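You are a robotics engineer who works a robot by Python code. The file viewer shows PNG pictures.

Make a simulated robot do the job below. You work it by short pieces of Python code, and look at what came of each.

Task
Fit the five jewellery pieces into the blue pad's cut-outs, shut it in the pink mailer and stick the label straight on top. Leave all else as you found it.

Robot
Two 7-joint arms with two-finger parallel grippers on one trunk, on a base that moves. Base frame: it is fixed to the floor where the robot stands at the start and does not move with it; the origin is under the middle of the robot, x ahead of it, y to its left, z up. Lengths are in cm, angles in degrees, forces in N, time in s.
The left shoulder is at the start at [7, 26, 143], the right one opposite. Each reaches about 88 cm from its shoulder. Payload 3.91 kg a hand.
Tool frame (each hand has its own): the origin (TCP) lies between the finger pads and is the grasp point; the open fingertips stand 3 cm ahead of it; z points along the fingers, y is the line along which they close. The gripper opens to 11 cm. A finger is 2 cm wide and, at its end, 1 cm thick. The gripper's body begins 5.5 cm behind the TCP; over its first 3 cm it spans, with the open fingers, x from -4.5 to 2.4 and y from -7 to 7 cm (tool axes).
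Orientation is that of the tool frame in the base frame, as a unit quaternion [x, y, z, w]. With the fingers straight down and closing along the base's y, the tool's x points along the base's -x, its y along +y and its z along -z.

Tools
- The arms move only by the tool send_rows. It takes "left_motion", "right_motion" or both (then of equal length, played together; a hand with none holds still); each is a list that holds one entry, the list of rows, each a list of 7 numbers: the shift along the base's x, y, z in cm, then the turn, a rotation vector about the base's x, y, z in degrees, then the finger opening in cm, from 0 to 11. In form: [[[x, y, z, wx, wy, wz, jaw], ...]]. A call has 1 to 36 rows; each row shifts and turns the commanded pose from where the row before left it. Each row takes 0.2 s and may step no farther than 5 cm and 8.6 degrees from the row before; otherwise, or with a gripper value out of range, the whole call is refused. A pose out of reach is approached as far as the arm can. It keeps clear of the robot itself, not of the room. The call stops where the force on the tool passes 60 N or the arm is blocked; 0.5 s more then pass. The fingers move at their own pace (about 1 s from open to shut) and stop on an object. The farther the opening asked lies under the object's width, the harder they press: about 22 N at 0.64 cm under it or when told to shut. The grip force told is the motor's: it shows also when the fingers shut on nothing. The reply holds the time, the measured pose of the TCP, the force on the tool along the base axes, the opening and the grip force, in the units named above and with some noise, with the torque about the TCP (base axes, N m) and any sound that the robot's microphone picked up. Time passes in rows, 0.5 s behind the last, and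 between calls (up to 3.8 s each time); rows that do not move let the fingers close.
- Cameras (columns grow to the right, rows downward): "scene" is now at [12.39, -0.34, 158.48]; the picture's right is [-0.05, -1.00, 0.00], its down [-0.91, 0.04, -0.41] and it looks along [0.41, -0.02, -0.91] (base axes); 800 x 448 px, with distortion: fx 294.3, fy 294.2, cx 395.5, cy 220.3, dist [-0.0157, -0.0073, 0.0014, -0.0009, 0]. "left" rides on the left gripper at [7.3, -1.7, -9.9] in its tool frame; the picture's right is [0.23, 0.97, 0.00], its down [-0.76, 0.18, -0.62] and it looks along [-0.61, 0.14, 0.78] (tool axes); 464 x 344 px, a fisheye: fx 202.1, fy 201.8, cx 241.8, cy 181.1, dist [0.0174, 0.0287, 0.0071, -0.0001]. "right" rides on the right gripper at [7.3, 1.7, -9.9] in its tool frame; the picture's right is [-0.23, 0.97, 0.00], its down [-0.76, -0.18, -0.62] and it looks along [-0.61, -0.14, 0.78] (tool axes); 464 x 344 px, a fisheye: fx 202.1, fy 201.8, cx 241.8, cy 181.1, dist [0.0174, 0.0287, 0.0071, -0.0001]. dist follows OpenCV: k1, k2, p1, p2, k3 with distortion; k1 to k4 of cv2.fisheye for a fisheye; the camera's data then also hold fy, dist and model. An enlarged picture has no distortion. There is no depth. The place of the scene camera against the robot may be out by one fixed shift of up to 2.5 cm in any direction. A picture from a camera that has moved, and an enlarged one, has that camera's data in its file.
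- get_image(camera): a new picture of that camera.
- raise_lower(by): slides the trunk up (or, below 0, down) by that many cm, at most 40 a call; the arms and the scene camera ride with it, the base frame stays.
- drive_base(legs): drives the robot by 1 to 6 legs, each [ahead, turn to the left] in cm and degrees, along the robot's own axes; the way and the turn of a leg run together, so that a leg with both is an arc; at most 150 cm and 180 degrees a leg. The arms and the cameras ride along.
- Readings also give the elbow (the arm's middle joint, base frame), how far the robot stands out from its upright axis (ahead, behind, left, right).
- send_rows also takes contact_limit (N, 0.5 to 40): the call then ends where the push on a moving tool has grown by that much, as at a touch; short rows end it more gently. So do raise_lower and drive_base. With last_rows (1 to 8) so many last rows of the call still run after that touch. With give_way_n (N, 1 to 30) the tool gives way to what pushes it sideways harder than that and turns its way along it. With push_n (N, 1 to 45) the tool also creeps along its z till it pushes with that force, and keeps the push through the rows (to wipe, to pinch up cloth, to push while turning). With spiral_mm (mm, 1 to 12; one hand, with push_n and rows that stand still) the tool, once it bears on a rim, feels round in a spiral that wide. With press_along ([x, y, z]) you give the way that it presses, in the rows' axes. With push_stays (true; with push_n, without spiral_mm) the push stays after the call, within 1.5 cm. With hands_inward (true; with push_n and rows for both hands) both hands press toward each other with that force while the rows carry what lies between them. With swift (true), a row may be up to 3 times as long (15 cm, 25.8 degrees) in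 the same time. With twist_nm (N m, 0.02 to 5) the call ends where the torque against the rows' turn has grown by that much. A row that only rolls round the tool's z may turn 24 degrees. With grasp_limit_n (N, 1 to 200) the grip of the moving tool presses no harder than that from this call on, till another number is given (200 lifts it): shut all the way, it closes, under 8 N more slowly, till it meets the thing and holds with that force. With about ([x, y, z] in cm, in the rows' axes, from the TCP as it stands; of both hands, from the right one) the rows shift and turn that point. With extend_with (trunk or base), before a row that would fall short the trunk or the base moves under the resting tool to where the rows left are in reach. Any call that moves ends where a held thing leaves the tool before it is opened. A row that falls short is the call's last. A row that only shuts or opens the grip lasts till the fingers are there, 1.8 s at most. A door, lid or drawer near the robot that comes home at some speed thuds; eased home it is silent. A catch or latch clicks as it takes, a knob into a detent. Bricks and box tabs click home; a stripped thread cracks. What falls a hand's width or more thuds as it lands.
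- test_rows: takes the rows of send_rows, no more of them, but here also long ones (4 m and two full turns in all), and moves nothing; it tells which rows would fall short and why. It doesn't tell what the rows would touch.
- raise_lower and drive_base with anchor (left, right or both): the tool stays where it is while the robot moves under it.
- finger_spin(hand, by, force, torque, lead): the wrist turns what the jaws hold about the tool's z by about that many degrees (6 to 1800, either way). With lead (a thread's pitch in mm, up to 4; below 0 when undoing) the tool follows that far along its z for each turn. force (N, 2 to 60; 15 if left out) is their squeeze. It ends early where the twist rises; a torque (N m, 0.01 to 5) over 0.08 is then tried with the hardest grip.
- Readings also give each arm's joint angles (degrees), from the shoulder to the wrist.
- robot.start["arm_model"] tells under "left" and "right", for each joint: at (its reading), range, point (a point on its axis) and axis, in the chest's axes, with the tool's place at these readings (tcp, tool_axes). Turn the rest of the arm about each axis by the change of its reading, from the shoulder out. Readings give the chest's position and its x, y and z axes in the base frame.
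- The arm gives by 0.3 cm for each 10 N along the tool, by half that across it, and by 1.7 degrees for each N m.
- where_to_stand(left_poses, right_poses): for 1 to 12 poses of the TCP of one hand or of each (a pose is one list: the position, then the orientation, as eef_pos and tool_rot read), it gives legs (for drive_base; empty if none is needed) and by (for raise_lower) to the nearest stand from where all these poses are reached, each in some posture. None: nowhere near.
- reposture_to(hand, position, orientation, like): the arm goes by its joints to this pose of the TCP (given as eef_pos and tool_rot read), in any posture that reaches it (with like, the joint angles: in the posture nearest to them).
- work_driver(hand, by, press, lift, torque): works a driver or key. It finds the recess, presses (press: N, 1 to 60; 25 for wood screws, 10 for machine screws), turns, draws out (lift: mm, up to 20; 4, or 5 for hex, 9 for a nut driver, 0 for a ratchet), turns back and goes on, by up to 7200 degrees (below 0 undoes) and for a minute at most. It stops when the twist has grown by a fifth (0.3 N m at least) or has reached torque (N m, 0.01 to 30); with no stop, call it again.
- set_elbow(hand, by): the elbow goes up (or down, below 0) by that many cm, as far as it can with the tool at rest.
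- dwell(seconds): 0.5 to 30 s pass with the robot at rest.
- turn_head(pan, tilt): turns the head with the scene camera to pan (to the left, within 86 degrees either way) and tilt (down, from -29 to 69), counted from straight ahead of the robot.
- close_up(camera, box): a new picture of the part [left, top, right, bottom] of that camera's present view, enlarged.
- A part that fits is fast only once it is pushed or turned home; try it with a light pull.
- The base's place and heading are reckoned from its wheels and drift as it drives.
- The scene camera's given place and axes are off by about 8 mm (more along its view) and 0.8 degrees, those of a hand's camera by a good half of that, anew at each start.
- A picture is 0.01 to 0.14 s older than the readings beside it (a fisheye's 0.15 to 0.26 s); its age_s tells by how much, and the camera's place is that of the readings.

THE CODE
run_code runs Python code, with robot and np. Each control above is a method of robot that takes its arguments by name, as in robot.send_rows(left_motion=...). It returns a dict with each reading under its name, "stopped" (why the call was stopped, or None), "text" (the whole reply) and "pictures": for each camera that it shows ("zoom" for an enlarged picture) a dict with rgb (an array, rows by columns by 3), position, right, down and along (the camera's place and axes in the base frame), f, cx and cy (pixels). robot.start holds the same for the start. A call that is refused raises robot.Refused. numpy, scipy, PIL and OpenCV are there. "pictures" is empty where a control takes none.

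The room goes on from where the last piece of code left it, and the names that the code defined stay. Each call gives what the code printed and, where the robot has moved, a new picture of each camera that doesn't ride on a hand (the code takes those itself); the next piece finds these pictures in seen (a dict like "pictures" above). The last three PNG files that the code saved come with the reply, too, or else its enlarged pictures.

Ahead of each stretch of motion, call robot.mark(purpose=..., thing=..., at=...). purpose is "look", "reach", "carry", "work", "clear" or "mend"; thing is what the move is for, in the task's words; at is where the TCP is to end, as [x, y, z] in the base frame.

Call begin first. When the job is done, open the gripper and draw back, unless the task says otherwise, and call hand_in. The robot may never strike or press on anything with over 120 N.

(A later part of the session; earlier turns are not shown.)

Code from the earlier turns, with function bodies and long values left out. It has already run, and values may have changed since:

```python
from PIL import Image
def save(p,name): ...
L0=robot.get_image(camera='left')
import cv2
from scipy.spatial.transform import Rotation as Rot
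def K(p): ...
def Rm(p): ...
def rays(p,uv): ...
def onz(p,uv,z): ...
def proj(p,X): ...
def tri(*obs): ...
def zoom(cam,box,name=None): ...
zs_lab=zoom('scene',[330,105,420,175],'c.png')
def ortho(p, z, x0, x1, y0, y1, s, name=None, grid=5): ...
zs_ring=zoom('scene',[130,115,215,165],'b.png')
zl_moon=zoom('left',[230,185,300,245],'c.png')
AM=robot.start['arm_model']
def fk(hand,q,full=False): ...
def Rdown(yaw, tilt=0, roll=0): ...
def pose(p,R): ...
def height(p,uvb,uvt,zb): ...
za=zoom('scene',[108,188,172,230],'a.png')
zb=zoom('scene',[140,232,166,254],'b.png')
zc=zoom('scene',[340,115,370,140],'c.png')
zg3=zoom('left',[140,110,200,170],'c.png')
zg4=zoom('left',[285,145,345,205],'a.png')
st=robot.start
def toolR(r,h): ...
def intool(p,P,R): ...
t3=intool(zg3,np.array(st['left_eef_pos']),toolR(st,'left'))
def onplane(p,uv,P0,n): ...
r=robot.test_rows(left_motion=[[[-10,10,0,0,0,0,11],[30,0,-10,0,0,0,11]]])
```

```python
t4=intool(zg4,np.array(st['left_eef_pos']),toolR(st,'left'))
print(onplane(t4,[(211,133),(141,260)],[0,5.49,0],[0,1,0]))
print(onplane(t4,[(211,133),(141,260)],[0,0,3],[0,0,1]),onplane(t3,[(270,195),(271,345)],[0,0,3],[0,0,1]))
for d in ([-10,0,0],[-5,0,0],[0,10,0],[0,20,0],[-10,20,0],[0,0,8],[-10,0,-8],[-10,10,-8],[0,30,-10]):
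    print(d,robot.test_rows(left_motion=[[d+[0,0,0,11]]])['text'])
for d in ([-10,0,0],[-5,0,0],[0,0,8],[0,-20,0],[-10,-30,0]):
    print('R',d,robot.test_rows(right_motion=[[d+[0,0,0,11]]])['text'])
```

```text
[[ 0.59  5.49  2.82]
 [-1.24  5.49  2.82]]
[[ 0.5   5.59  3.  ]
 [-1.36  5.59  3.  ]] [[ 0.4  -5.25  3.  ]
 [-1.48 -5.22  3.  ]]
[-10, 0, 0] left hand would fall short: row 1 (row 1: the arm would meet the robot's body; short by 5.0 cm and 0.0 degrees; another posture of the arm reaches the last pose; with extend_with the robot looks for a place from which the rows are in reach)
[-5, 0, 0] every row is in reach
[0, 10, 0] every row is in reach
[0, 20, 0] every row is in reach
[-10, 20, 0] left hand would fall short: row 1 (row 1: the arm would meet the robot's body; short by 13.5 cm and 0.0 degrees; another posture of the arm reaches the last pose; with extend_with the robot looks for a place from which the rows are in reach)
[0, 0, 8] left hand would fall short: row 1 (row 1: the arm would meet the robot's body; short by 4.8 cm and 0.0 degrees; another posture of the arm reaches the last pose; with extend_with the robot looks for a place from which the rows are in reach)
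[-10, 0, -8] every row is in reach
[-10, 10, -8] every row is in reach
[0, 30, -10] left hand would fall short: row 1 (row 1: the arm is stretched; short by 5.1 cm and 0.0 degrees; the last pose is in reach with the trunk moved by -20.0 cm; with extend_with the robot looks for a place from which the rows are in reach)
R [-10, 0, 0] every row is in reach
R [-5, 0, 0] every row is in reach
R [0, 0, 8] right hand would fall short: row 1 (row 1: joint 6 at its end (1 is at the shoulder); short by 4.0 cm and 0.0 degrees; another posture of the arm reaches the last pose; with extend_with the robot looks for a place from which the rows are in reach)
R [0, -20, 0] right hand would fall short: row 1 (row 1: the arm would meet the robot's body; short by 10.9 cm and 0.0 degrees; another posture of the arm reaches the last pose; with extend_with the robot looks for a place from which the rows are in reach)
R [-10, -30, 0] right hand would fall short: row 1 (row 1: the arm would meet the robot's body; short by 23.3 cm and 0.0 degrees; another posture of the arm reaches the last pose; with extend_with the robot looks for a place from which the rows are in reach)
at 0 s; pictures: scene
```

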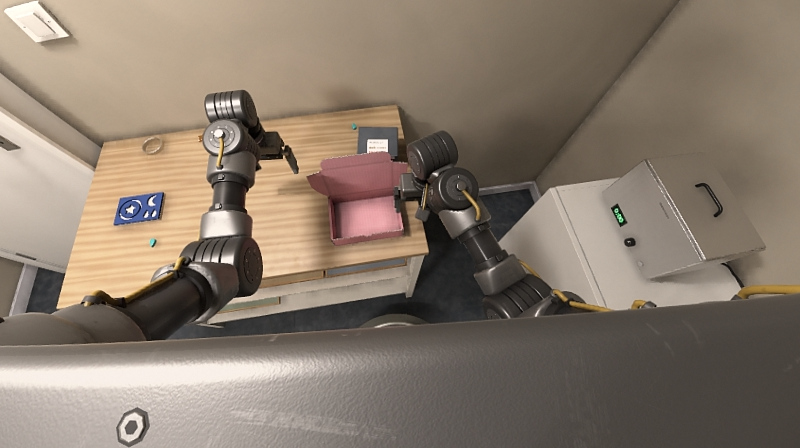

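```python
robot.mark(purpose='look',thing='the way to the blue pad',at=st['left_eef_pos'])
r=robot.turn_head(pan=60,tilt=55)
print(r['text'])
```

```text
time: 1.7
left_eef_pos: [57.62, 29.52, 94.94]
left_tool_rot: [0.0, 1.0, 0.001, 0.0]
left_wrist_force: [0.2, 0.0, 0.4]
left_torque: [0.0, -0.02, -0.02]
left_gripper_width: 10.97
left_finger_force: 0.1
left_joint angles: [26.7, 1.9, 2.6, 75.2, 2.4, -101.9, -5.5]
left_elbow: [26.65, 27.36, 110.64]
right_eef_pos: [44.95, -8.74, 94.49]
right_tool_rot: [0.0, 1.0, 0.0, 0.0]
right_wrist_force: [0.6, 0.5, -0.4]
right_torque: [-0.02, 0.01, 0.01]
right_gripper_width: 11.0
right_finger_force: 0.1
right_joint angles: [11.6, -5.0, -24.7, 95.5, 1.2, -108.1, 24.0]
right_elbow: [17.34, -21.55, 106.73]
trunk travel left (down, up): [-94.0, 0.0]
robot x, y, heading: [-0.2, -0.1, -0.1]
stands out: [62.1, 28.4, 36.4, 32.3]
chest position: [0.02, 0.05, 143.06]
chest axes: [[1.0, 0.0, -0.0002], [0.0, 1.0, -0.0001], [0.0002, 0.0001, 1.0]]
head pan, tilt: [59.9, 55.0]
at 2 s; pictures: scene
```

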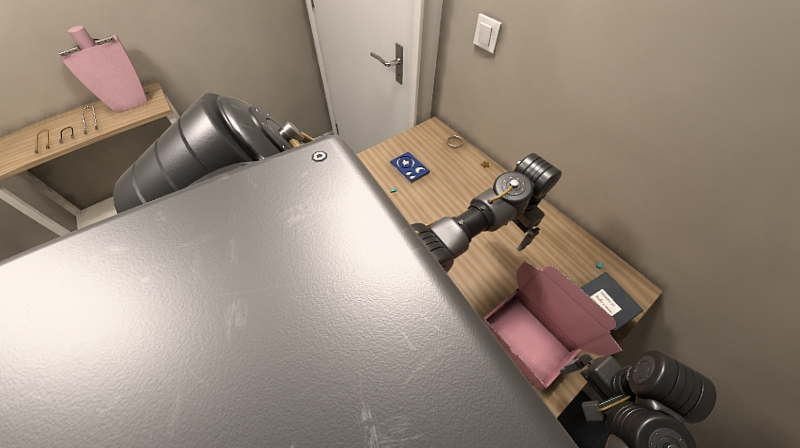

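```python
S1=seen['scene'];print(S1['position'])
print('side table',onz(S1,[(175,108),(0,180)],80))
z1_star=zoom('scene',[440,130,505,178],'a.png')
z1_box=zoom('scene',[480,255,650,395],'b.png')
z1_lab=zoom('scene',[575,255,650,330],'c.png')
z1_pad=zoom('scene',[380,145,440,198])
```

```text
[  9.66   8.01 160.1 ]
side table [[-18.59 162.9   80.  ]
 [-87.33 152.05  80.  ]]
at 2 s; pictures: a.png, b.png, c.png
```

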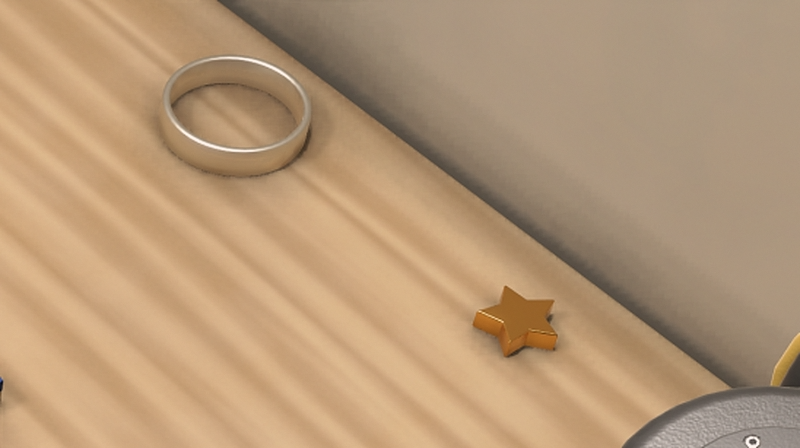

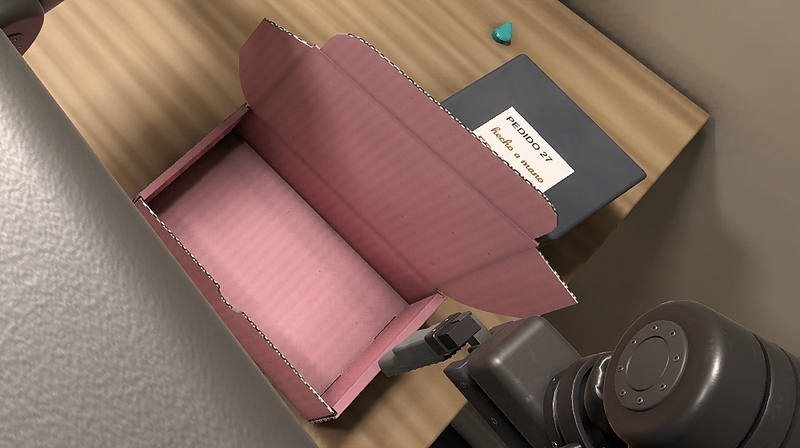

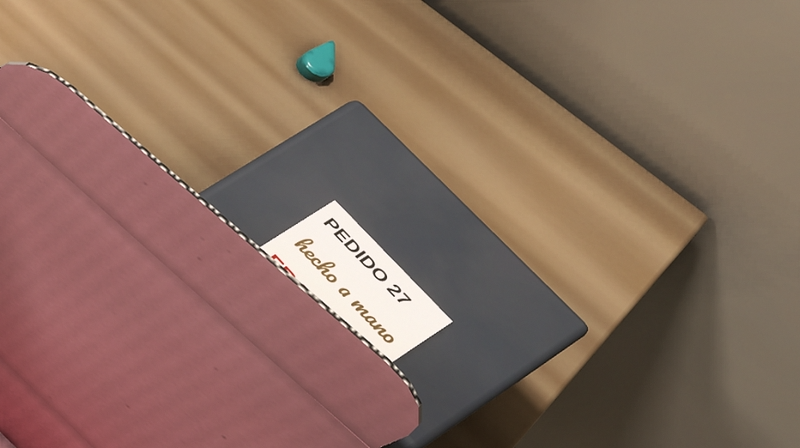

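```python
tips=onz(z1_star,[(506,285),(555,300),(557,336),(509,340),(476,310)],79.4);c=tips.mean(0);print('star',c,np.linalg.norm(tips-c,axis=1),np.degrees(np.arctan2(*(tips-c)[:,[1,0]].T))%72)
print(height(z1_star,(506,357),(509,340),78.5))
print('ring',onz(z1_star,[(162,102),(312,108),(232,55),(240,153)],80))
print('wall',onz(z1_star,[(222,3),(725,385)],78.5))
print('ring S0',onz(zs_ring,[(130,290),(308,245),(245,200),(193,336)],80),'wall',onz(zs_ring,[(0,211),(700,128)],78.5))
from scipy.optimize import least_squares
RNG=np.array(AM['left']['range'])
def ik(hand,P,R,base,q0=None,elbow_z=None):
    # base=(x,y,heading,chest z)
    B=Rot.from_euler('z',base[2],degrees=True);o=np.array([base[0],base[1],base[3]])
    Pc=B.inv().apply(np.asarray(P)-o);Rc=(B.inv()*R).as_matrix()
    q0=np.array(AM[hand]['at'] if q0 is None else q0,float)
    def f(q):
        p,T,pts=fk(hand,q,True)
        e=[*(p-Pc),*np.degrees(Rot.from_matrix(T@Rc.T).as_rotvec())*.5,*((q-q0)*.002)]
        if elbow_z is not None: e.append((pts[3,2]+base[3]-elbow_z)*.05)
        return e
    s=least_squares(f,np.clip(q0,RNG[:,0]+1,RNG[:,1]-1),bounds=(RNG[:,0],RNG[:,1]))
    p,T,pts=fk(hand,s.x,True)
    return s.x,np.linalg.norm(s.fun[:6]),B.apply(pts[3])+o
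T6=Rot.from_euler('z',6.2,degrees=True)
b=T6.apply([5.5,24,0]);print(b)
for hd,cz in ((-48,143),(-48,126),(-48,122)):
  print('heading',hd,'chest',cz)
  for nm,P,R in (('dropA',[44.3,68.5,81.8],Rdown(184)),('dropA0',[44.3,68.5,81.8],Rdown(4)),('pad',[53,71,83],Rdown(6)),('pad180',[53,71,83],Rdown(186)),('pad up',[55,78,90],Rdown(6)),('moon',[78.4,39.5,81.8],Rdown(0)),('star',[81,61.5,81.8],Rdown(6,15)),('ring',[78,78.3,81.8],Rdown(6,15)),('dropB',[83.3,10.5,81.8],Rdown(15)),('dropB up',[83.3,10.5,88],Rdown(15))):
    az=np.degrees(np.arctan2(P[1]-37,P[0]-27))-hd
    q,e,el=ik('left',P,R,(b[0],b[1],hd,cz),q0=[10,20,az,70,0,-100,0]);print(nm,q.round(0),round(e,2),el.round(0))
```

```text
star [81.79 62.61 79.4 ] [1.76 1.8  1.82 1.7  1.84] [70.02 69.53 68.9  69.7  70.38]
(array([80.41, 61.56, 78.5 ]), np.float64(0.93), np.float64(2.6172689405759497))
ring [[76.18 80.52 80.  ]
 [81.69 76.86 80.  ]
 [80.79 81.54 80.  ]
 [77.15 76.08 80.  ]]
wall [[83.95 86.15 78.5 ]
 [87.21 55.74 78.5 ]]
ring S0 [[77.81 81.39 80.  ]
 [79.66 75.18 80.  ]
 [81.99 78.24 80.  ]
 [75.52 78.34 80.  ]] wall [[83.22 89.28 78.5 ]
 [86.15 62.49 78.5 ]]
[ 2.88 24.45  0.  ]
heading -48 chest 143
dropA [  9.  18. 117.  73.  73. -73.  44.] 0.0 [ 40.  43. 108.]
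dropA0 [ -4.   4. 113.  82. -29. -87. -33.] 0.0 [ 29.  43. 106.]
pad [ -5.  15. 103.  71. -22. -86. -27.] 0.0 [ 33.  48. 107.]
pad180 [ 10.  27. 111.  59.  66. -69.  60.] 0.0 [ 45.  46. 111.]
pad up [ -7.  25. 110.  67. -23. -93. -31.] 0.0 [ 37.  53. 110.]
moon [ 21.  25.  46.  41.  -1. -73.  -2.] 0.0 [ 50.  38. 113.]
star [ 17.  45.  75.  11.  -0. -44. -26.] 0.53 [ 54.  50. 120.]
ring [  2.  50. 101.  10.  -0. -44. -44.] 5.67 [ 50.  57. 121.]
dropB [ 48.  18.  15.  10.   0. -56.  40.] 5.38 [ 55.  24. 121.]
dropB up [ 53.  19.  14.  10.   0. -63.  40.] 2.43 [ 57.  23. 124.]
heading -48 chest 126
dropA [  -2.    5.  109.  111.    0. -115.  123.] 1.31 [30. 43. 89.]
dropA0 [  -2.    5.  109.  111.   -0. -115.  -57.] 1.31 [30. 43. 89.]
pad [  -3.   16.  101.   99.   -0. -115.  -47.] 0.78 [35. 48. 91.]
pad180 [  -3.   16.  101.   99.    0. -115.  133.] 0.78 [35. 48. 91.]
pad up [  -8.   29.  106.   89.   -0. -115.  -50.] 3.12 [39. 54. 95.]
moon [  19.   22.   48.   78.   -2. -107.   -2.] 0.0 [48. 38. 94.]
star [ 13.  33.  77.  67. -11. -88. -14.] 0.0 [49. 46. 97.]
ring [  2.  51.  96.  37. -13. -76. -28.] 0.0 [ 50.  57. 104.]
dropB [ 49.  17.  14.  37.  13. -88.  28.] 0.0 [ 55.  23. 105.]
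dropB up [  49.   17.   11.   49.   14. -100.   28.] 0.0 [ 55.  23. 105.]
heading -48 chest 122
dropA [  -2.    5.  109.  115.    0. -115.  123.] 4.12 [30. 43. 85.]
dropA0 [  -2.    5.  109.  115.   -0. -115.  -57.] 4.12 [30. 43. 85.]
pad [  -3.   17.  101.  103.   -0. -115.  -47.] 3.58 [35. 48. 87.]
pad180 [  -3.   17.  101.  103.    0. -115.  133.] 3.58 [35. 48. 87.]
pad up [  -8.   31.  106.   90.   -0. -115.  -50.] 5.75 [40. 55. 91.]
moon [  21.   23.   47.   83.   -2. -114.   -2.] 0.0 [49. 38. 91.]
star [ 15.  33.  77.  73. -11. -95. -15.] 0.0 [50. 46. 93.]
ring [  3.  50.  97.  46. -15. -84. -26.] 0.0 [ 50.  57. 100.]
dropB [ 49.  17.  12.  45.  14. -96.  28.] 0.0 [ 55.  23. 100.]
dropB up [  50.   18.   10.   54.   14. -107.   29.] 0.0 [ 56.  23. 101.]
at 2 s; pictures: none, as the robot has not moved
```

```python
cur=dict(r)
def upd(r,show=True,h=None):
    global cur
    cur=dict(r)
    if show:
        for hh in ([h] if h else ['left','right']):
            print(hh,'pos',r[hh+'_eef_pos'],'ytr',ytr(toolR(r,hh)),'F',r[hh+'_wrist_force'],'w',r[hh+'_gripper_width'],'gf',r[hh+'_finger_force'],'q',r[hh+'_joint angles'],'elb',r[hh+'_elbow'])
        print(' t',r['time'],'base',r['robot x, y, heading'],'chest',r['chest position'],'stopped',r['stopped'])
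        known=set(robot.start.keys())
        for k in r:
            if k not in known: print('  ',k,':',r[k])
    return r
def ytr(R):
    e=(R*Rot.from_quat([0,1,0,0]).inv()).as_euler('ZYX',degrees=True);return np.array([e[0],-e[1],e[2]]).round(1)
def P_(h): return np.array(cur[h+'_eef_pos'],float)
def R_(h): return toolR(cur,h)
JAW={'left':11.,'right':11.}
def seg(P0,R0,P1,R1,j0,j1,step=4.,ang=8.,n=None):
    d=np.asarray(P1,float)-P0;w=np.degrees((R1*R0.inv()).as_rotvec())
    if n is None: n=int(max(1,np.ceil(np.linalg.norm(d)/step),np.ceil(np.linalg.norm(w)/ang)))
    return [[*(d/n),*(w/n),j1] for i in range(n)]
def fl(rows): return [[[float(v) for v in r] for r in rows]]
def plan(h,wps,step=4.,ang=8.):
    P,R,j=P_(h),R_(h),JAW[h];rows=[]
    for w in wps:
        P1=P if w[0] is None else np.asarray(w[0],float);R1=R if len(w)<2 or w[1] is None else w[1];j1=j if len(w)<3 or w[2] is None else w[2]
        rows+=seg(P,R,P1,R1,j,j1,w[3] if len(w)>3 else step,ang);P,R,j=P1,R1,j1
    return rows
def send(h,rows,test=True,**kw):
    assert len(rows)<=36,len(rows)
    if test:
        t=robot.test_rows(**{h+'_motion':fl(rows)})['text']
        if 'every row' not in t: print('NOT SENT:',t);raise RuntimeError(t)
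    r=robot.send_rows(**{h+'_motion':fl(rows)},**kw);JAW[h]=rows[-1][6]
    return upd(r,h=h)
def go(h,wps,step=4.,ang=8.,test=True,**kw): return send(h,plan(h,wps,step,ang),test,**kw)
def mark(p,t,at): robot.mark(purpose=p,thing=t,at=[float(v) for v in at])
mark('clear','pink mailer',[35,-8.7,94.5])
go('right',[([35,-8.74,94.5],)])
mark('reach','jewellery piece (near drop)',[50,68.7,95])
r=upd(robot.drive_base(legs=[[0,83]]))
```

```text
right pos [34.75, -8.58, 94.54] ytr [-0.   0.2  0.1] F [-0.1, 0.1, 0.4] w 11.0 gf 0.0 q [-0.1, 0.6, -32.7, 111.7, 1.1, -111.1, 31.8] elb [9.5, -24.86, 105.07]
 t 2.8 base [-0.2, -0.1, -0.1] chest [-0.03, 0.04, 143.06] stopped None
   right joints allow a turn about the tool's z of : [160.0, -10.0]
left pos [-23.11, 60.4, 94.93] ytr [83.8 -0.1  0.1] F [-0.8, 0.4, 0.0] w 10.97 gf 0.0 q [26.7, 1.9, 2.6, 75.2, 2.4, -101.9, -5.5] elb [-24.36, 29.42, 110.37]
right pos [12.24, 33.64, 94.51] ytr [83.9  0.1  0.1] F [-0.1, 0.0, -0.1] w 11.0 gf 0.1 q [-0.1, 0.5, -32.7, 111.6, 1.1, -111.2, 31.7] elb [25.61, 6.92, 105.05]
 t 6.9 base [0.01, -0.05, 83.6] chest [0.0, 0.05, 143.06] stopped None
at 7 s; pictures: scene
```

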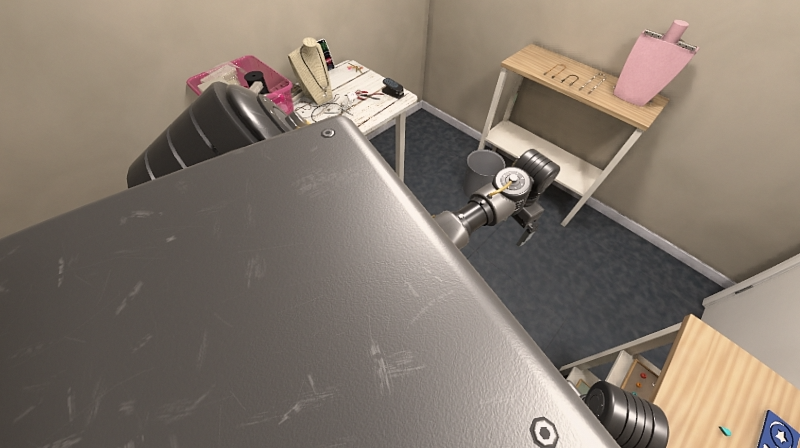

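```python
r=upd(robot.drive_base(legs=[[24.6,0],[0,-67]]))
def pic(cam,name=None,s=2):
    p=robot.get_image(camera=cam)['pictures'][cam]
    if name: Image.fromarray(p['rgb']).resize((p['rgb'].shape[1]*s,p['rgb'].shape[0]*s),Image.LANCZOS).save(name)
    return p
PL1=pic('left','a.png')
```

```text
left pos [51.06, 67.57, 94.95] ytr [14.3  0.1 -0. ] F [-0.6, -1.0, 0.3] w 10.97 gf 0.0 q [26.7, 1.9, 2.6, 75.2, 2.4, -101.9, -5.5] elb [21.57, 57.78, 110.46]
right pos [38.44, 25.06, 94.44] ytr [14.3 -0.   0. ] F [0.7, -0.9, 0.1] w 11.0 gf 0.1 q [-0.2, 0.6, -32.7, 111.6, 1.1, -111.2, 31.7] elb [17.86, 3.09, 105.05]
 t 11.8 base [2.55, 24.9, 14.4] chest [2.58, 24.72, 142.95] stopped None
at 12 s; pictures: scene, a.png
```

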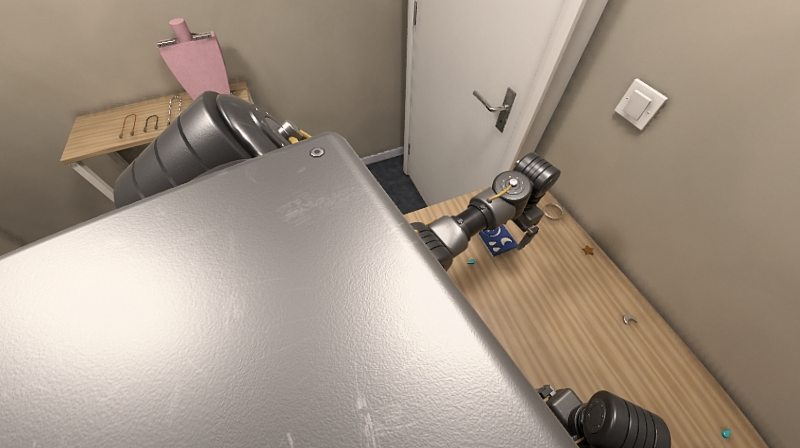

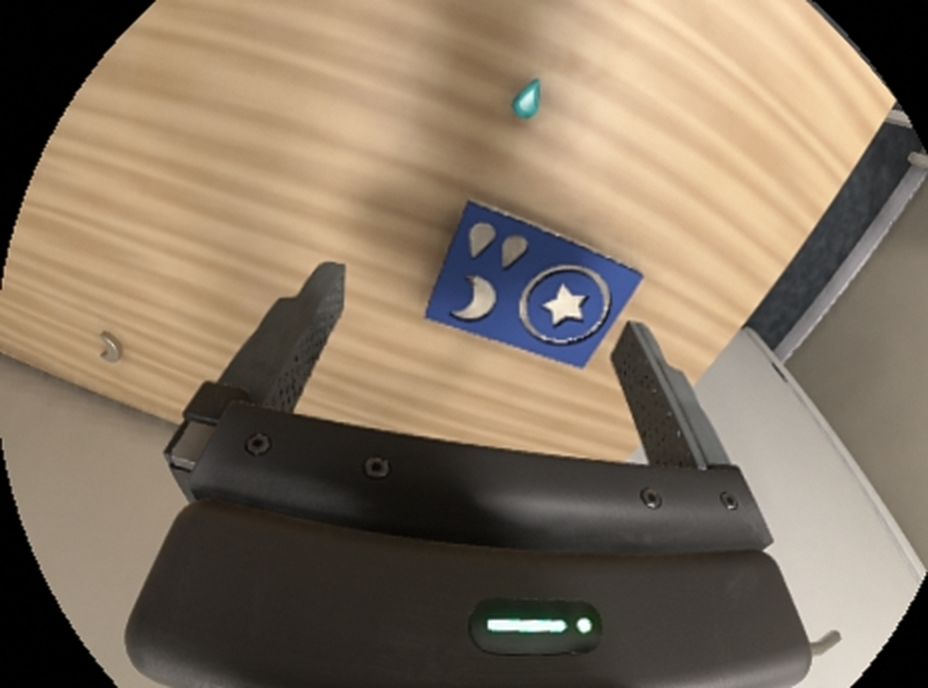

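```python
def zat(cam,pts,m=8,name=None):
    p=robot.get_image(camera=cam)['pictures'][cam]
    uv=proj(p,pts);lo=uv.min(0)-m;hi=uv.max(0)+m
    H,W=p['rgb'].shape[:2]
    z=zoom(cam,[max(0,lo[0]),max(0,lo[1]),min(W,hi[0]),min(H,hi[1])])
    if cam!='scene': z['P']=P_(cam);z['R']=R_(cam)
    if name:
        I=Image.fromarray(z['rgb'])
        if cam!='scene': I=I.resize((928,928),Image.BICUBIC)
        I.save(name)
    return z
def zbox(cam,box,name=None):
    z=zoom(cam,box)
    if cam!='scene': z['P']=P_(cam);z['R']=R_(cam)
    if name:
        I=Image.fromarray(z['rgb'])
        if cam!='scene': I=I.resize((928,928),Image.BICUBIC)
        I.save(name)
    return z
r=upd(robot.dwell(seconds=0.5),h='left')
v1_pad=zbox('left',[208,95,327,190],'a.png')
v1_drop=zbox('left',[243,30,283,70],'b.png')
s2_moon=zbox('scene',[612,308,648,332],'c.png')
s2_star=zbox('scene',[535,195,605,262])
s2_pad=zbox('scene',[460,220,530,272])
print(v1_pad['f'],v1_drop['f'],v1_pad['position'],v1_drop['position'])
```

```text
left pos [51.05, 67.57, 94.96] ytr [14.4  0.1 -0. ] F [0.1, -0.7, -0.5] w 10.97 gf 0.1 q [26.7, 1.9, 2.6, 75.2, 2.4, -101.9, -5.5] elb [21.57, 57.78, 110.46]
 t 12.3 base [2.55, 24.9, 14.5] chest [2.59, 24.68, 142.95] stopped None
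   left_mean force : [-0.07, -0.49, -0.31]
   right_mean force : [-0.27, -0.08, 0.05]
709.9 1498.6 [ 44.47  64.14 104.79] [ 44.47  64.14 104.79]
at 12 s; pictures: scene, a.png, b.png, c.png
```

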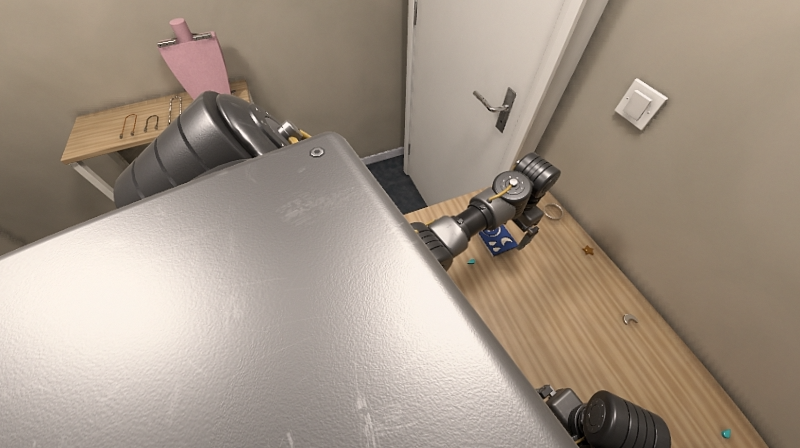

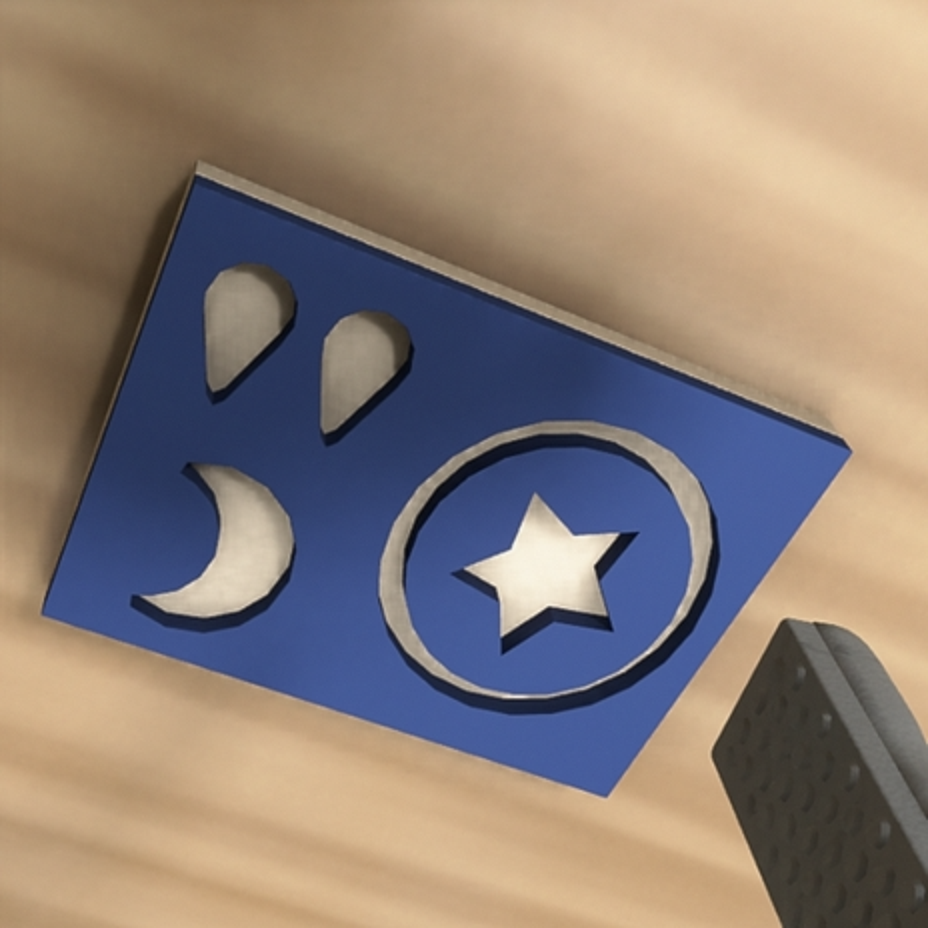

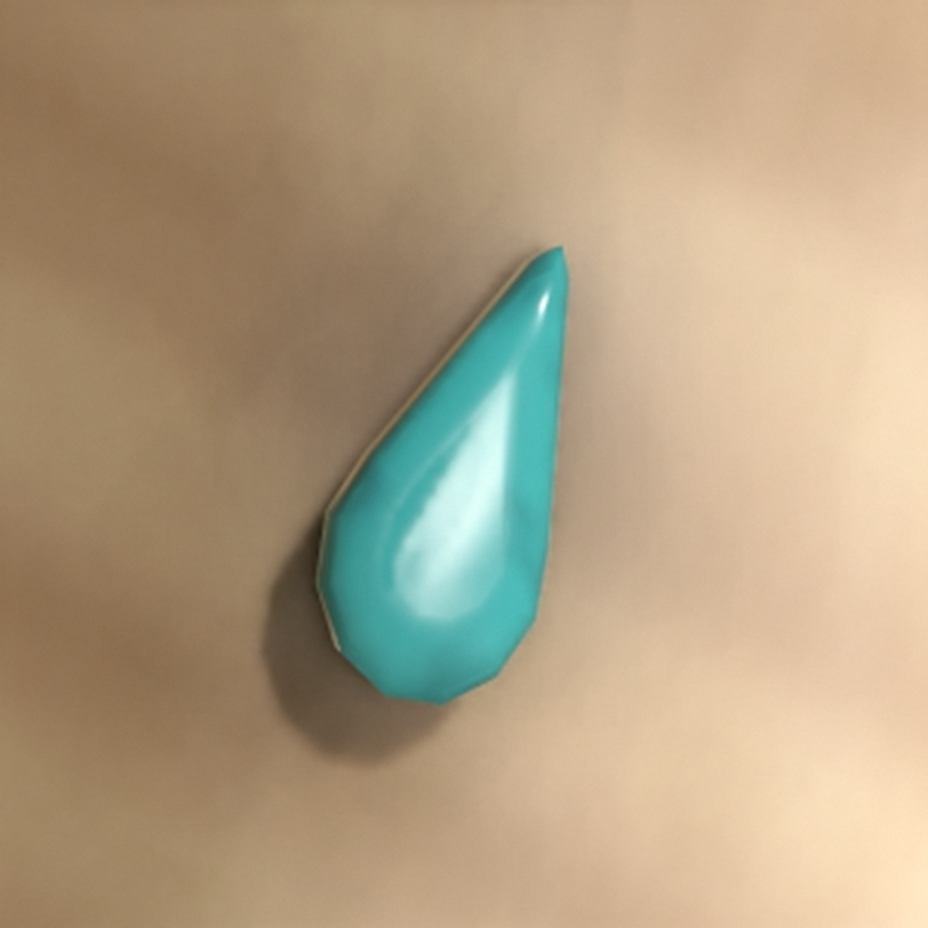

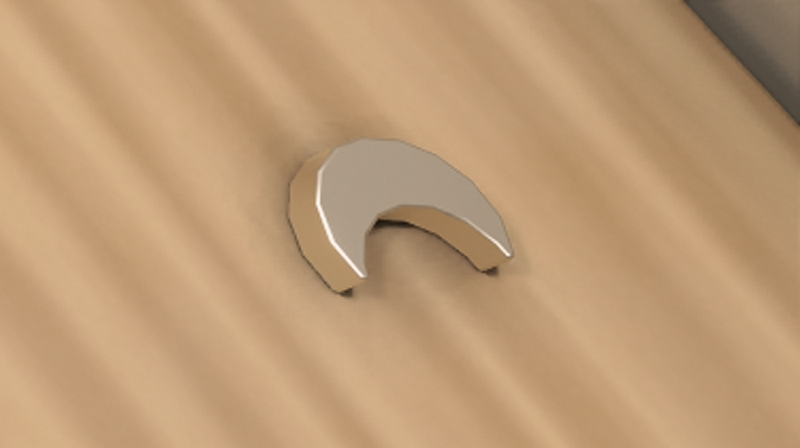

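```python
from scipy import ndimage as ndi
def bluescore(rgb,sig=25):
    f=rgb.astype(np.float32);b=f[...,2];d=b-f[...,0]
    m=((d>25)&(d>0.35*b)).astype(np.float32)
    for it in range(3):
        w=ndi.gaussian_filter(m,sig)+1e-6
        loc=np.stack([ndi.gaussian_filter(f[...,c]*m,sig)/w for c in range(3)],-1)
        dist=np.linalg.norm(f-loc,axis=-1)/(np.linalg.norm(loc,axis=-1)+1e-3)
        m=ndi.binary_erosion((d>25)&(d>0.35*b)&(dist<[.4,.3,.25][it]),iterations=2).astype(np.float32);sig=max(10,sig*.7)
    return np.minimum(dist,1.5)
cs=onz(v1_pad,np.array([(192,187),(852,451),(607,798),(42,613)])/2-.25,79.9);print(cs,np.linalg.norm(cs-np.roll(cs,1,0),axis=1))
print('drop',onz(v1_drop,np.array([(562,246),(415,700)])/2,79.4))
print('scene now: star',onz(seen['scene'],(588,250),79.4),'moon',onz(s2_moon,[(365,277),(512,257),(335,150)],79.4),'dropB',onz(seen['scene'],(726,433),79.4))
sc=bluescore(v1_pad['rgb'])
Image.fromarray((np.clip(sc,0,1)*255).astype(np.uint8)).resize((928,928)).save('a.png')
a=ortho(v1_pad,79.9,48,62,66,85,50,'b.png',grid=1)
a=ortho(s2_moon,79.4,75,83,35,43,50,'c.png',grid=1)
```

```text
[[51.37 66.53 79.9 ]
 [49.93 79.76 79.9 ]
 [59.06 80.75 79.9 ]
 [60.39 67.47 79.9 ]] [ 9.07 13.31  9.18 13.34]
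drop [[42.51 66.65 79.4 ]
 [45.04 67.08 79.4 ]]
scene now: star [[80.67 61.89 79.4 ]] moon [[76.86 39.08 79.4 ]
 [79.96 38.61 79.4 ]
 [78.07 41.34 79.4 ]] dropB [[82.93 10.7  79.4 ]]
at 12 s; pictures: a.png, b.png, c.png
```

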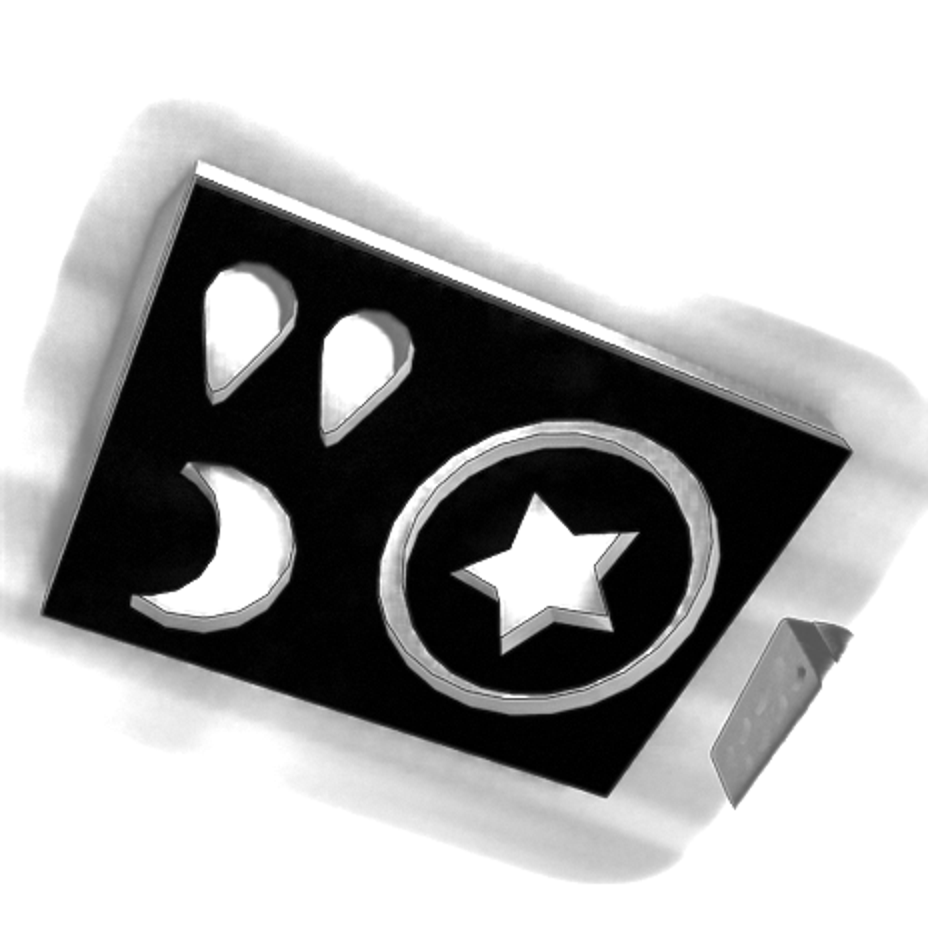

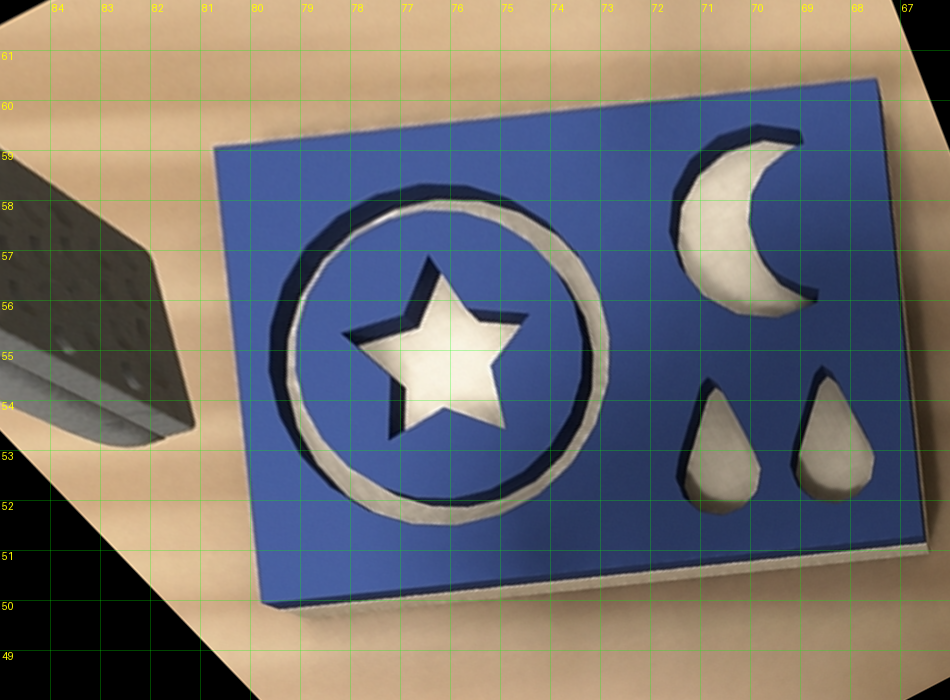

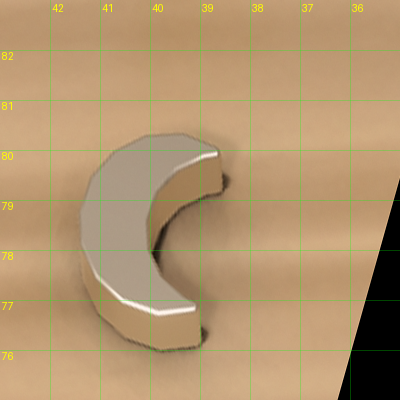

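```python
def contours(p,thr=0.3,sig=25):
    sc=bluescore(p['rgb'],sig);f=p['rgb'].astype(np.float32);d=f[...,2]-f[...,0]
    sc=np.where(ndi.binary_dilation((d>25)&(d>.35*f[...,2]),iterations=2),sc,1.)
    up=cv2.resize(np.minimum(sc,.7).astype(np.float32),None,fx=4,fy=4,interpolation=cv2.INTER_LINEAR)
    m=ndi.binary_opening(up<thr,iterations=4)
    C,_=cv2.findContours(m.astype(np.uint8),cv2.RETR_LIST,cv2.CHAIN_APPROX_NONE)
    return [(c[:,0,:]+.5)/4-.5 for c in C if len(c)>200]
C=contours(v1_pad);C.sort(key=lambda c:-len(c));print([len(c) for c in C])
W0=[onz(v1_pad,c,79.9)[:,:2] for c in C]
# corners by line fits
o=W0[0];c4=cs[:,:2];lines=[]
for i in range(4):
    a_,b_=c4[i],c4[(i+1)%4];t=(b_-a_)/np.linalg.norm(b_-a_);n=np.array([-t[1],t[0]])
    s=(o-a_)@t;m=(abs((o-a_)@n)<.15)&(s>.4)&(s<np.linalg.norm(b_-a_)-.4)
    q=o[m];mu=q.mean(0);n=np.linalg.svd(q-mu,full_matrices=False)[2][1];lines.append((n,n@mu))
c4=np.array([np.linalg.solve([lines[i-1][0],lines[i][0]],[lines[i-1][1],lines[i][1]]) for i in range(4)])
print(c4,np.linalg.norm(c4-np.roll(c4,1,0),axis=1))
PA,PB=9.1/2,13.28/2
Hm=cv2.getPerspectiveTransform(c4.astype(np.float32),np.array([[-PA,-PB],[-PA,PB],[PA,PB],[PA,-PB]],np.float32))
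MOD=[cv2.perspectiveTransform(w.reshape(-1,1,2),Hm).reshape(-1,2) for w in W0]
def cen(c):
    M=cv2.moments((c*100).astype(np.float32));return np.array([M['m10'],M['m01']])/M['m00']/100
for m in MOD: print(len(m),'centroid',cen(m).round(3),'min',m.min(0),'max',m.max(0))
SS=100;AO,BO=7.,9.
def make_sdf(MOD):
    im=np.zeros((int(2*AO*SS),int(2*BO*SS)),np.uint8)
    cv2.fillPoly(im,[np.round((m[:,::-1]+[BO,AO])*SS*16).astype(np.int32) for m in MOD],1,shift=4)
    return ndi.gaussian_filter((ndi.distance_transform_edt(1-im)-ndi.distance_transform_edt(im))/SS,2)
SDF=make_sdf(MOD)
def sdf(ab): return ndi.map_coordinates(SDF,((ab+[AO,BO])*SS).T,order=1,mode='nearest')
CAL={'left':np.zeros(6),'right':np.zeros(6)}
def corr(p,cal):
    # cal: shift (cm) and turn (deg) in camera axes
    q=dict(p);M=Rm(p);q['position']=np.asarray(p['position'])+cal[:3]@M
    M2=Rot.from_rotvec(np.radians(cal[3:6])).as_matrix().T@M
    q['right'],q['down'],q['along']=M2;return q
def rot2(a): a=np.radians(a);return np.array([[np.cos(a),-np.sin(a)],[np.sin(a),np.cos(a)]])
def edgepts(p,n=600):
    if 'E' not in p:
        E=np.vstack(contours(p));H,W=p['rgb'].shape[:2]
        E=E[(E[:,0]>3)&(E[:,1]>3)&(E[:,0]<W-4)&(E[:,1]<H-4)]
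        p['E']=E[np.linspace(0,len(E)-1,n).astype(int)]
    return p['E']
SCL=np.array([1.,1.])
def padres(p,cal,pp,scl=None):
    X=onz(corr(p,cal),edgepts(p),pp[2])[:,:2]
    return sdf((X-pp[:2])@rot2(pp[3])/(SCL if scl is None else scl))
def fitpad(p,pp0,cal=None,freez=False):
    cal=CAL['left'] if cal is None else cal;x=np.array(pp0,float)
    for fs in (1,.3,.1,.02):
        s=least_squares(lambda x:np.r_[padres(p,cal,np.array([x[0],x[1],x[2] if freez else pp0[2],x[3]])),(x[2]-pp0[2])*1e-3],x,loss='cauchy',f_scale=fs,diff_step=1e-4);x=s.x
    return x,np.median(abs(s.fun)),np.mean(abs(s.fun)<.04)
def pad2w(ab,pp=None,dz=0):
    pp=PAD if pp is None else pp;ab=np.asarray(ab,float).reshape(-1,2)
    return np.c_[(ab*SCL)@rot2(pp[3]).T+pp[:2],np.full(len(ab),pp[2]+dz)]
PAD=fitpad(v1_pad,[55.2,73.6,79.9,6])[0];print(fitpad(v1_pad,PAD))
print(fitpad(za,[55,75.4,79.9,6.3],np.zeros(6),True))
print(fitpad(s2_pad,[55,74,79.9,6.3],np.zeros(6),False))
```

```text
[3985, 1808, 1510, 1068, 1066, 668, 654]
[[51.18 66.53]
 [49.93 79.76]
 [59.04 80.71]
 [60.43 67.48]] [ 9.3  13.29  9.16 13.3 ]
3985 centroid [0. 0.] min [-4.6  -6.65] max [4.57 6.65]
1808 centroid [0.02 2.58] min [-3.38 -0.88] max [3.43 6.03]
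1510 centroid [0.03 2.58] min [-2.83 -0.31] max [2.88 5.47]
1068 centroid [ 2.01 -3.52] min [ 0.1  -5.09] max [ 3.91 -2.25]
1066 centroid [0.02 2.56] min [-1.57  0.7 ] max [1.99 4.47]
668 centroid [-2.5  -5.01] min [-3.63 -5.86] max [-0.93 -4.16]
654 centroid [-2.51 -2.74] min [-3.65 -3.61] max [-0.95 -1.88]
(array([55.13, 73.64, 79.9 ,  5.76]), np.float64(0.02583046435620354), np.float64(0.6855241264559068))
(array([55.11, 75.61, 79.75,  6.4 ]), np.float64(0.013395770323370556), np.float64(0.8552412645590682))
(array([54.84, 73.03, 79.9 ,  6.33]), np.float64(0.19778433865583478), np.float64(0.23128119800332778))
at 12 s; pictures: none, as the robot has not moved
```

```python
Cz=contours(za);Cz.sort(key=lambda c:-len(c));print([len(c) for c in Cz])
Wz=[onz(za,c,79.9)[:,:2] for c in Cz]
def rectfit(o,c4):
    lines=[]
    for i in range(4):
        a_,b_=c4[i],c4[(i+1)%4];t=(b_-a_)/np.linalg.norm(b_-a_);n=np.array([-t[1],t[0]])
        s=(o-a_)@t;m=(abs((o-a_)@n)<.12)&(s>.4)&(s<np.linalg.norm(b_-a_)-.4)
        q=o[m];mu=q.mean(0);n=np.linalg.svd(q-mu,full_matrices=False)[2][1];lines.append((n,n@mu))
    return np.array([np.linalg.solve([lines[i-1][0],lines[i][0]],[lines[i-1][1],lines[i][1]]) for i in range(4)])
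c4=rectfit(Wz[0],np.array([[51.26,68.32],[49.82,81.48],[58.83,82.51],[60.28,69.36]]));dd=np.linalg.norm(c4-np.roll(c4,1,0),axis=1);print(c4,dd)
PA,PB=(dd[0]+dd[2])/4,(dd[1]+dd[3])/4
RECT=np.array([[-PA,-PB],[-PA,PB],[PA,PB],[PA,-PB]])
Hm=cv2.getPerspectiveTransform(c4.astype(np.float32),RECT.astype(np.float32))
MODZ=[RECT]+[cv2.perspectiveTransform(w.reshape(-1,1,2),Hm).reshape(-1,2) for w in Wz[1:]]
SDF=make_sdf(MODZ)
# free camera pose for the hand view
def fr(x): return padres(v1_pad,x,np.array([55.2,73.63,79.9,5.9]))
x=np.zeros(6)
for fs in (.3,.05,.02): s=least_squares(fr,x+1e-3,loss='cauchy',f_scale=fs,diff_step=None);x=s.x
print(x,np.median(abs(s.fun)))
MOD=[RECT]+[(onz(corr(v1_pad,x),c,79.9)[:,:2]-[55.2,73.63])@rot2(5.9) for c in C[1:]]
for m in MOD[1:]+MODZ[1:]: print(len(m),'centroid',cen(m).round(3).tolist(),'min',m.min(0),'max',m.max(0))
SDF=make_sdf(MOD)
print(fitpad(v1_pad,[55.2,73.6,79.9,6],freez=True))
```

```text
[6083, 2616, 2194, 1554, 1506, 821, 819]
[[51.25 68.35]
 [49.79 81.49]
 [58.82 82.52]
 [60.29 69.39]] [ 9.1  13.21  9.09 13.22]
[-0.17  0.07  0.24  0.17  0.34  0.12] 0.009482798446887479
1808 centroid [0.008, 2.59] min [-3.4  -0.83] max [3.42 6.01]
1510 centroid [0.014, 2.594] min [-2.85 -0.27] max [2.88 5.46]
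1068 centroid [1.99, -3.478] min [ 0.06 -5.05] max [ 3.91 -2.2 ]
1066 centroid [0.012, 2.589] min [-1.58  0.74] max [1.98 4.48]
668 centroid [-2.56, -4.971] min [-3.71 -5.83] max [-0.98 -4.12]
654 centroid [-2.556, -2.697] min [-3.71 -3.57] max [-0.98 -1.84]
2616 centroid [0.008, 2.588] min [-3.4  -0.83] max [3.42 6.01]
2194 centroid [0.018, 2.598] min [-2.85 -0.27] max [2.9  5.46]
1554 centroid [0.009, 2.591] min [-1.6   0.73] max [2.   4.47]
1506 centroid [1.966, -3.487] min [ 0.03 -5.05] max [ 3.89 -2.21]
821 centroid [-2.568, -4.972] min [-3.74 -5.83] max [-0.97 -4.12]
819 centroid [-2.568, -2.698] min [-3.75 -3.56] max [-0.98 -1.84]
(array([55.1 , 73.57, 80.05,  5.88]), np.float64(0.008152718571078191), np.float64(0.9217970049916805))
at 12 s; pictures: none, as the robot has not moved
```

```python
mark('reach','jewellery piece (near drop)',[44.2,66.9,82.1])
go('left',[([44.2,66.9,87.5],Rdown(9.6),3.5)],step=2.5)
r=upd(robot.dwell(seconds=0.5),h='left')
PL2=pic('left','a.png')
v2_pad=zat('left',pad2w(RECT),4,'b.png')
v2_drop=zat('left',np.vstack([[42.3,66.9,79.4],P_('left')+R_('left').apply([[1,3,3],[-1.5,-3,3],[-1.5,3,3]])]),5,'c.png')
```

```text
left pos [44.13, 66.8, 87.47] ytr [ 9.9 -0.  -0.1] F [0.2, 0.2, -0.1] w 3.48 gf 0.0 q [15.2, 1.5, 5.9, 78.9, -0.2, -94.1, -10.4] elb [14.59, 56.16, 107.16]
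 t 13.6 base [2.55, 24.9, 14.5] chest [2.56, 24.68, 142.95] stopped None
   left joints allow a turn about the tool's z of : [240.0, -260.0]
left pos [44.14, 66.81, 87.48] ytr [10.  -0.  -0.1] F [-0.1, -0.8, -0.7] w 3.48 gf 0.1 q [15.2, 1.5, 5.9, 78.9, -0.2, -94.2, -10.4] elb [15.11, 56.02, 107.39]
 t 14.1 base [2.55, 24.9, 14.5] chest [2.58, 24.67, 142.95] stopped None
   left_mean force : [-0.42, 0.01, -0.03]
   right_mean force : [-0.11, 0.34, 0.36]
at 14 s; pictures: scene, a.png, b.png, c.png
```

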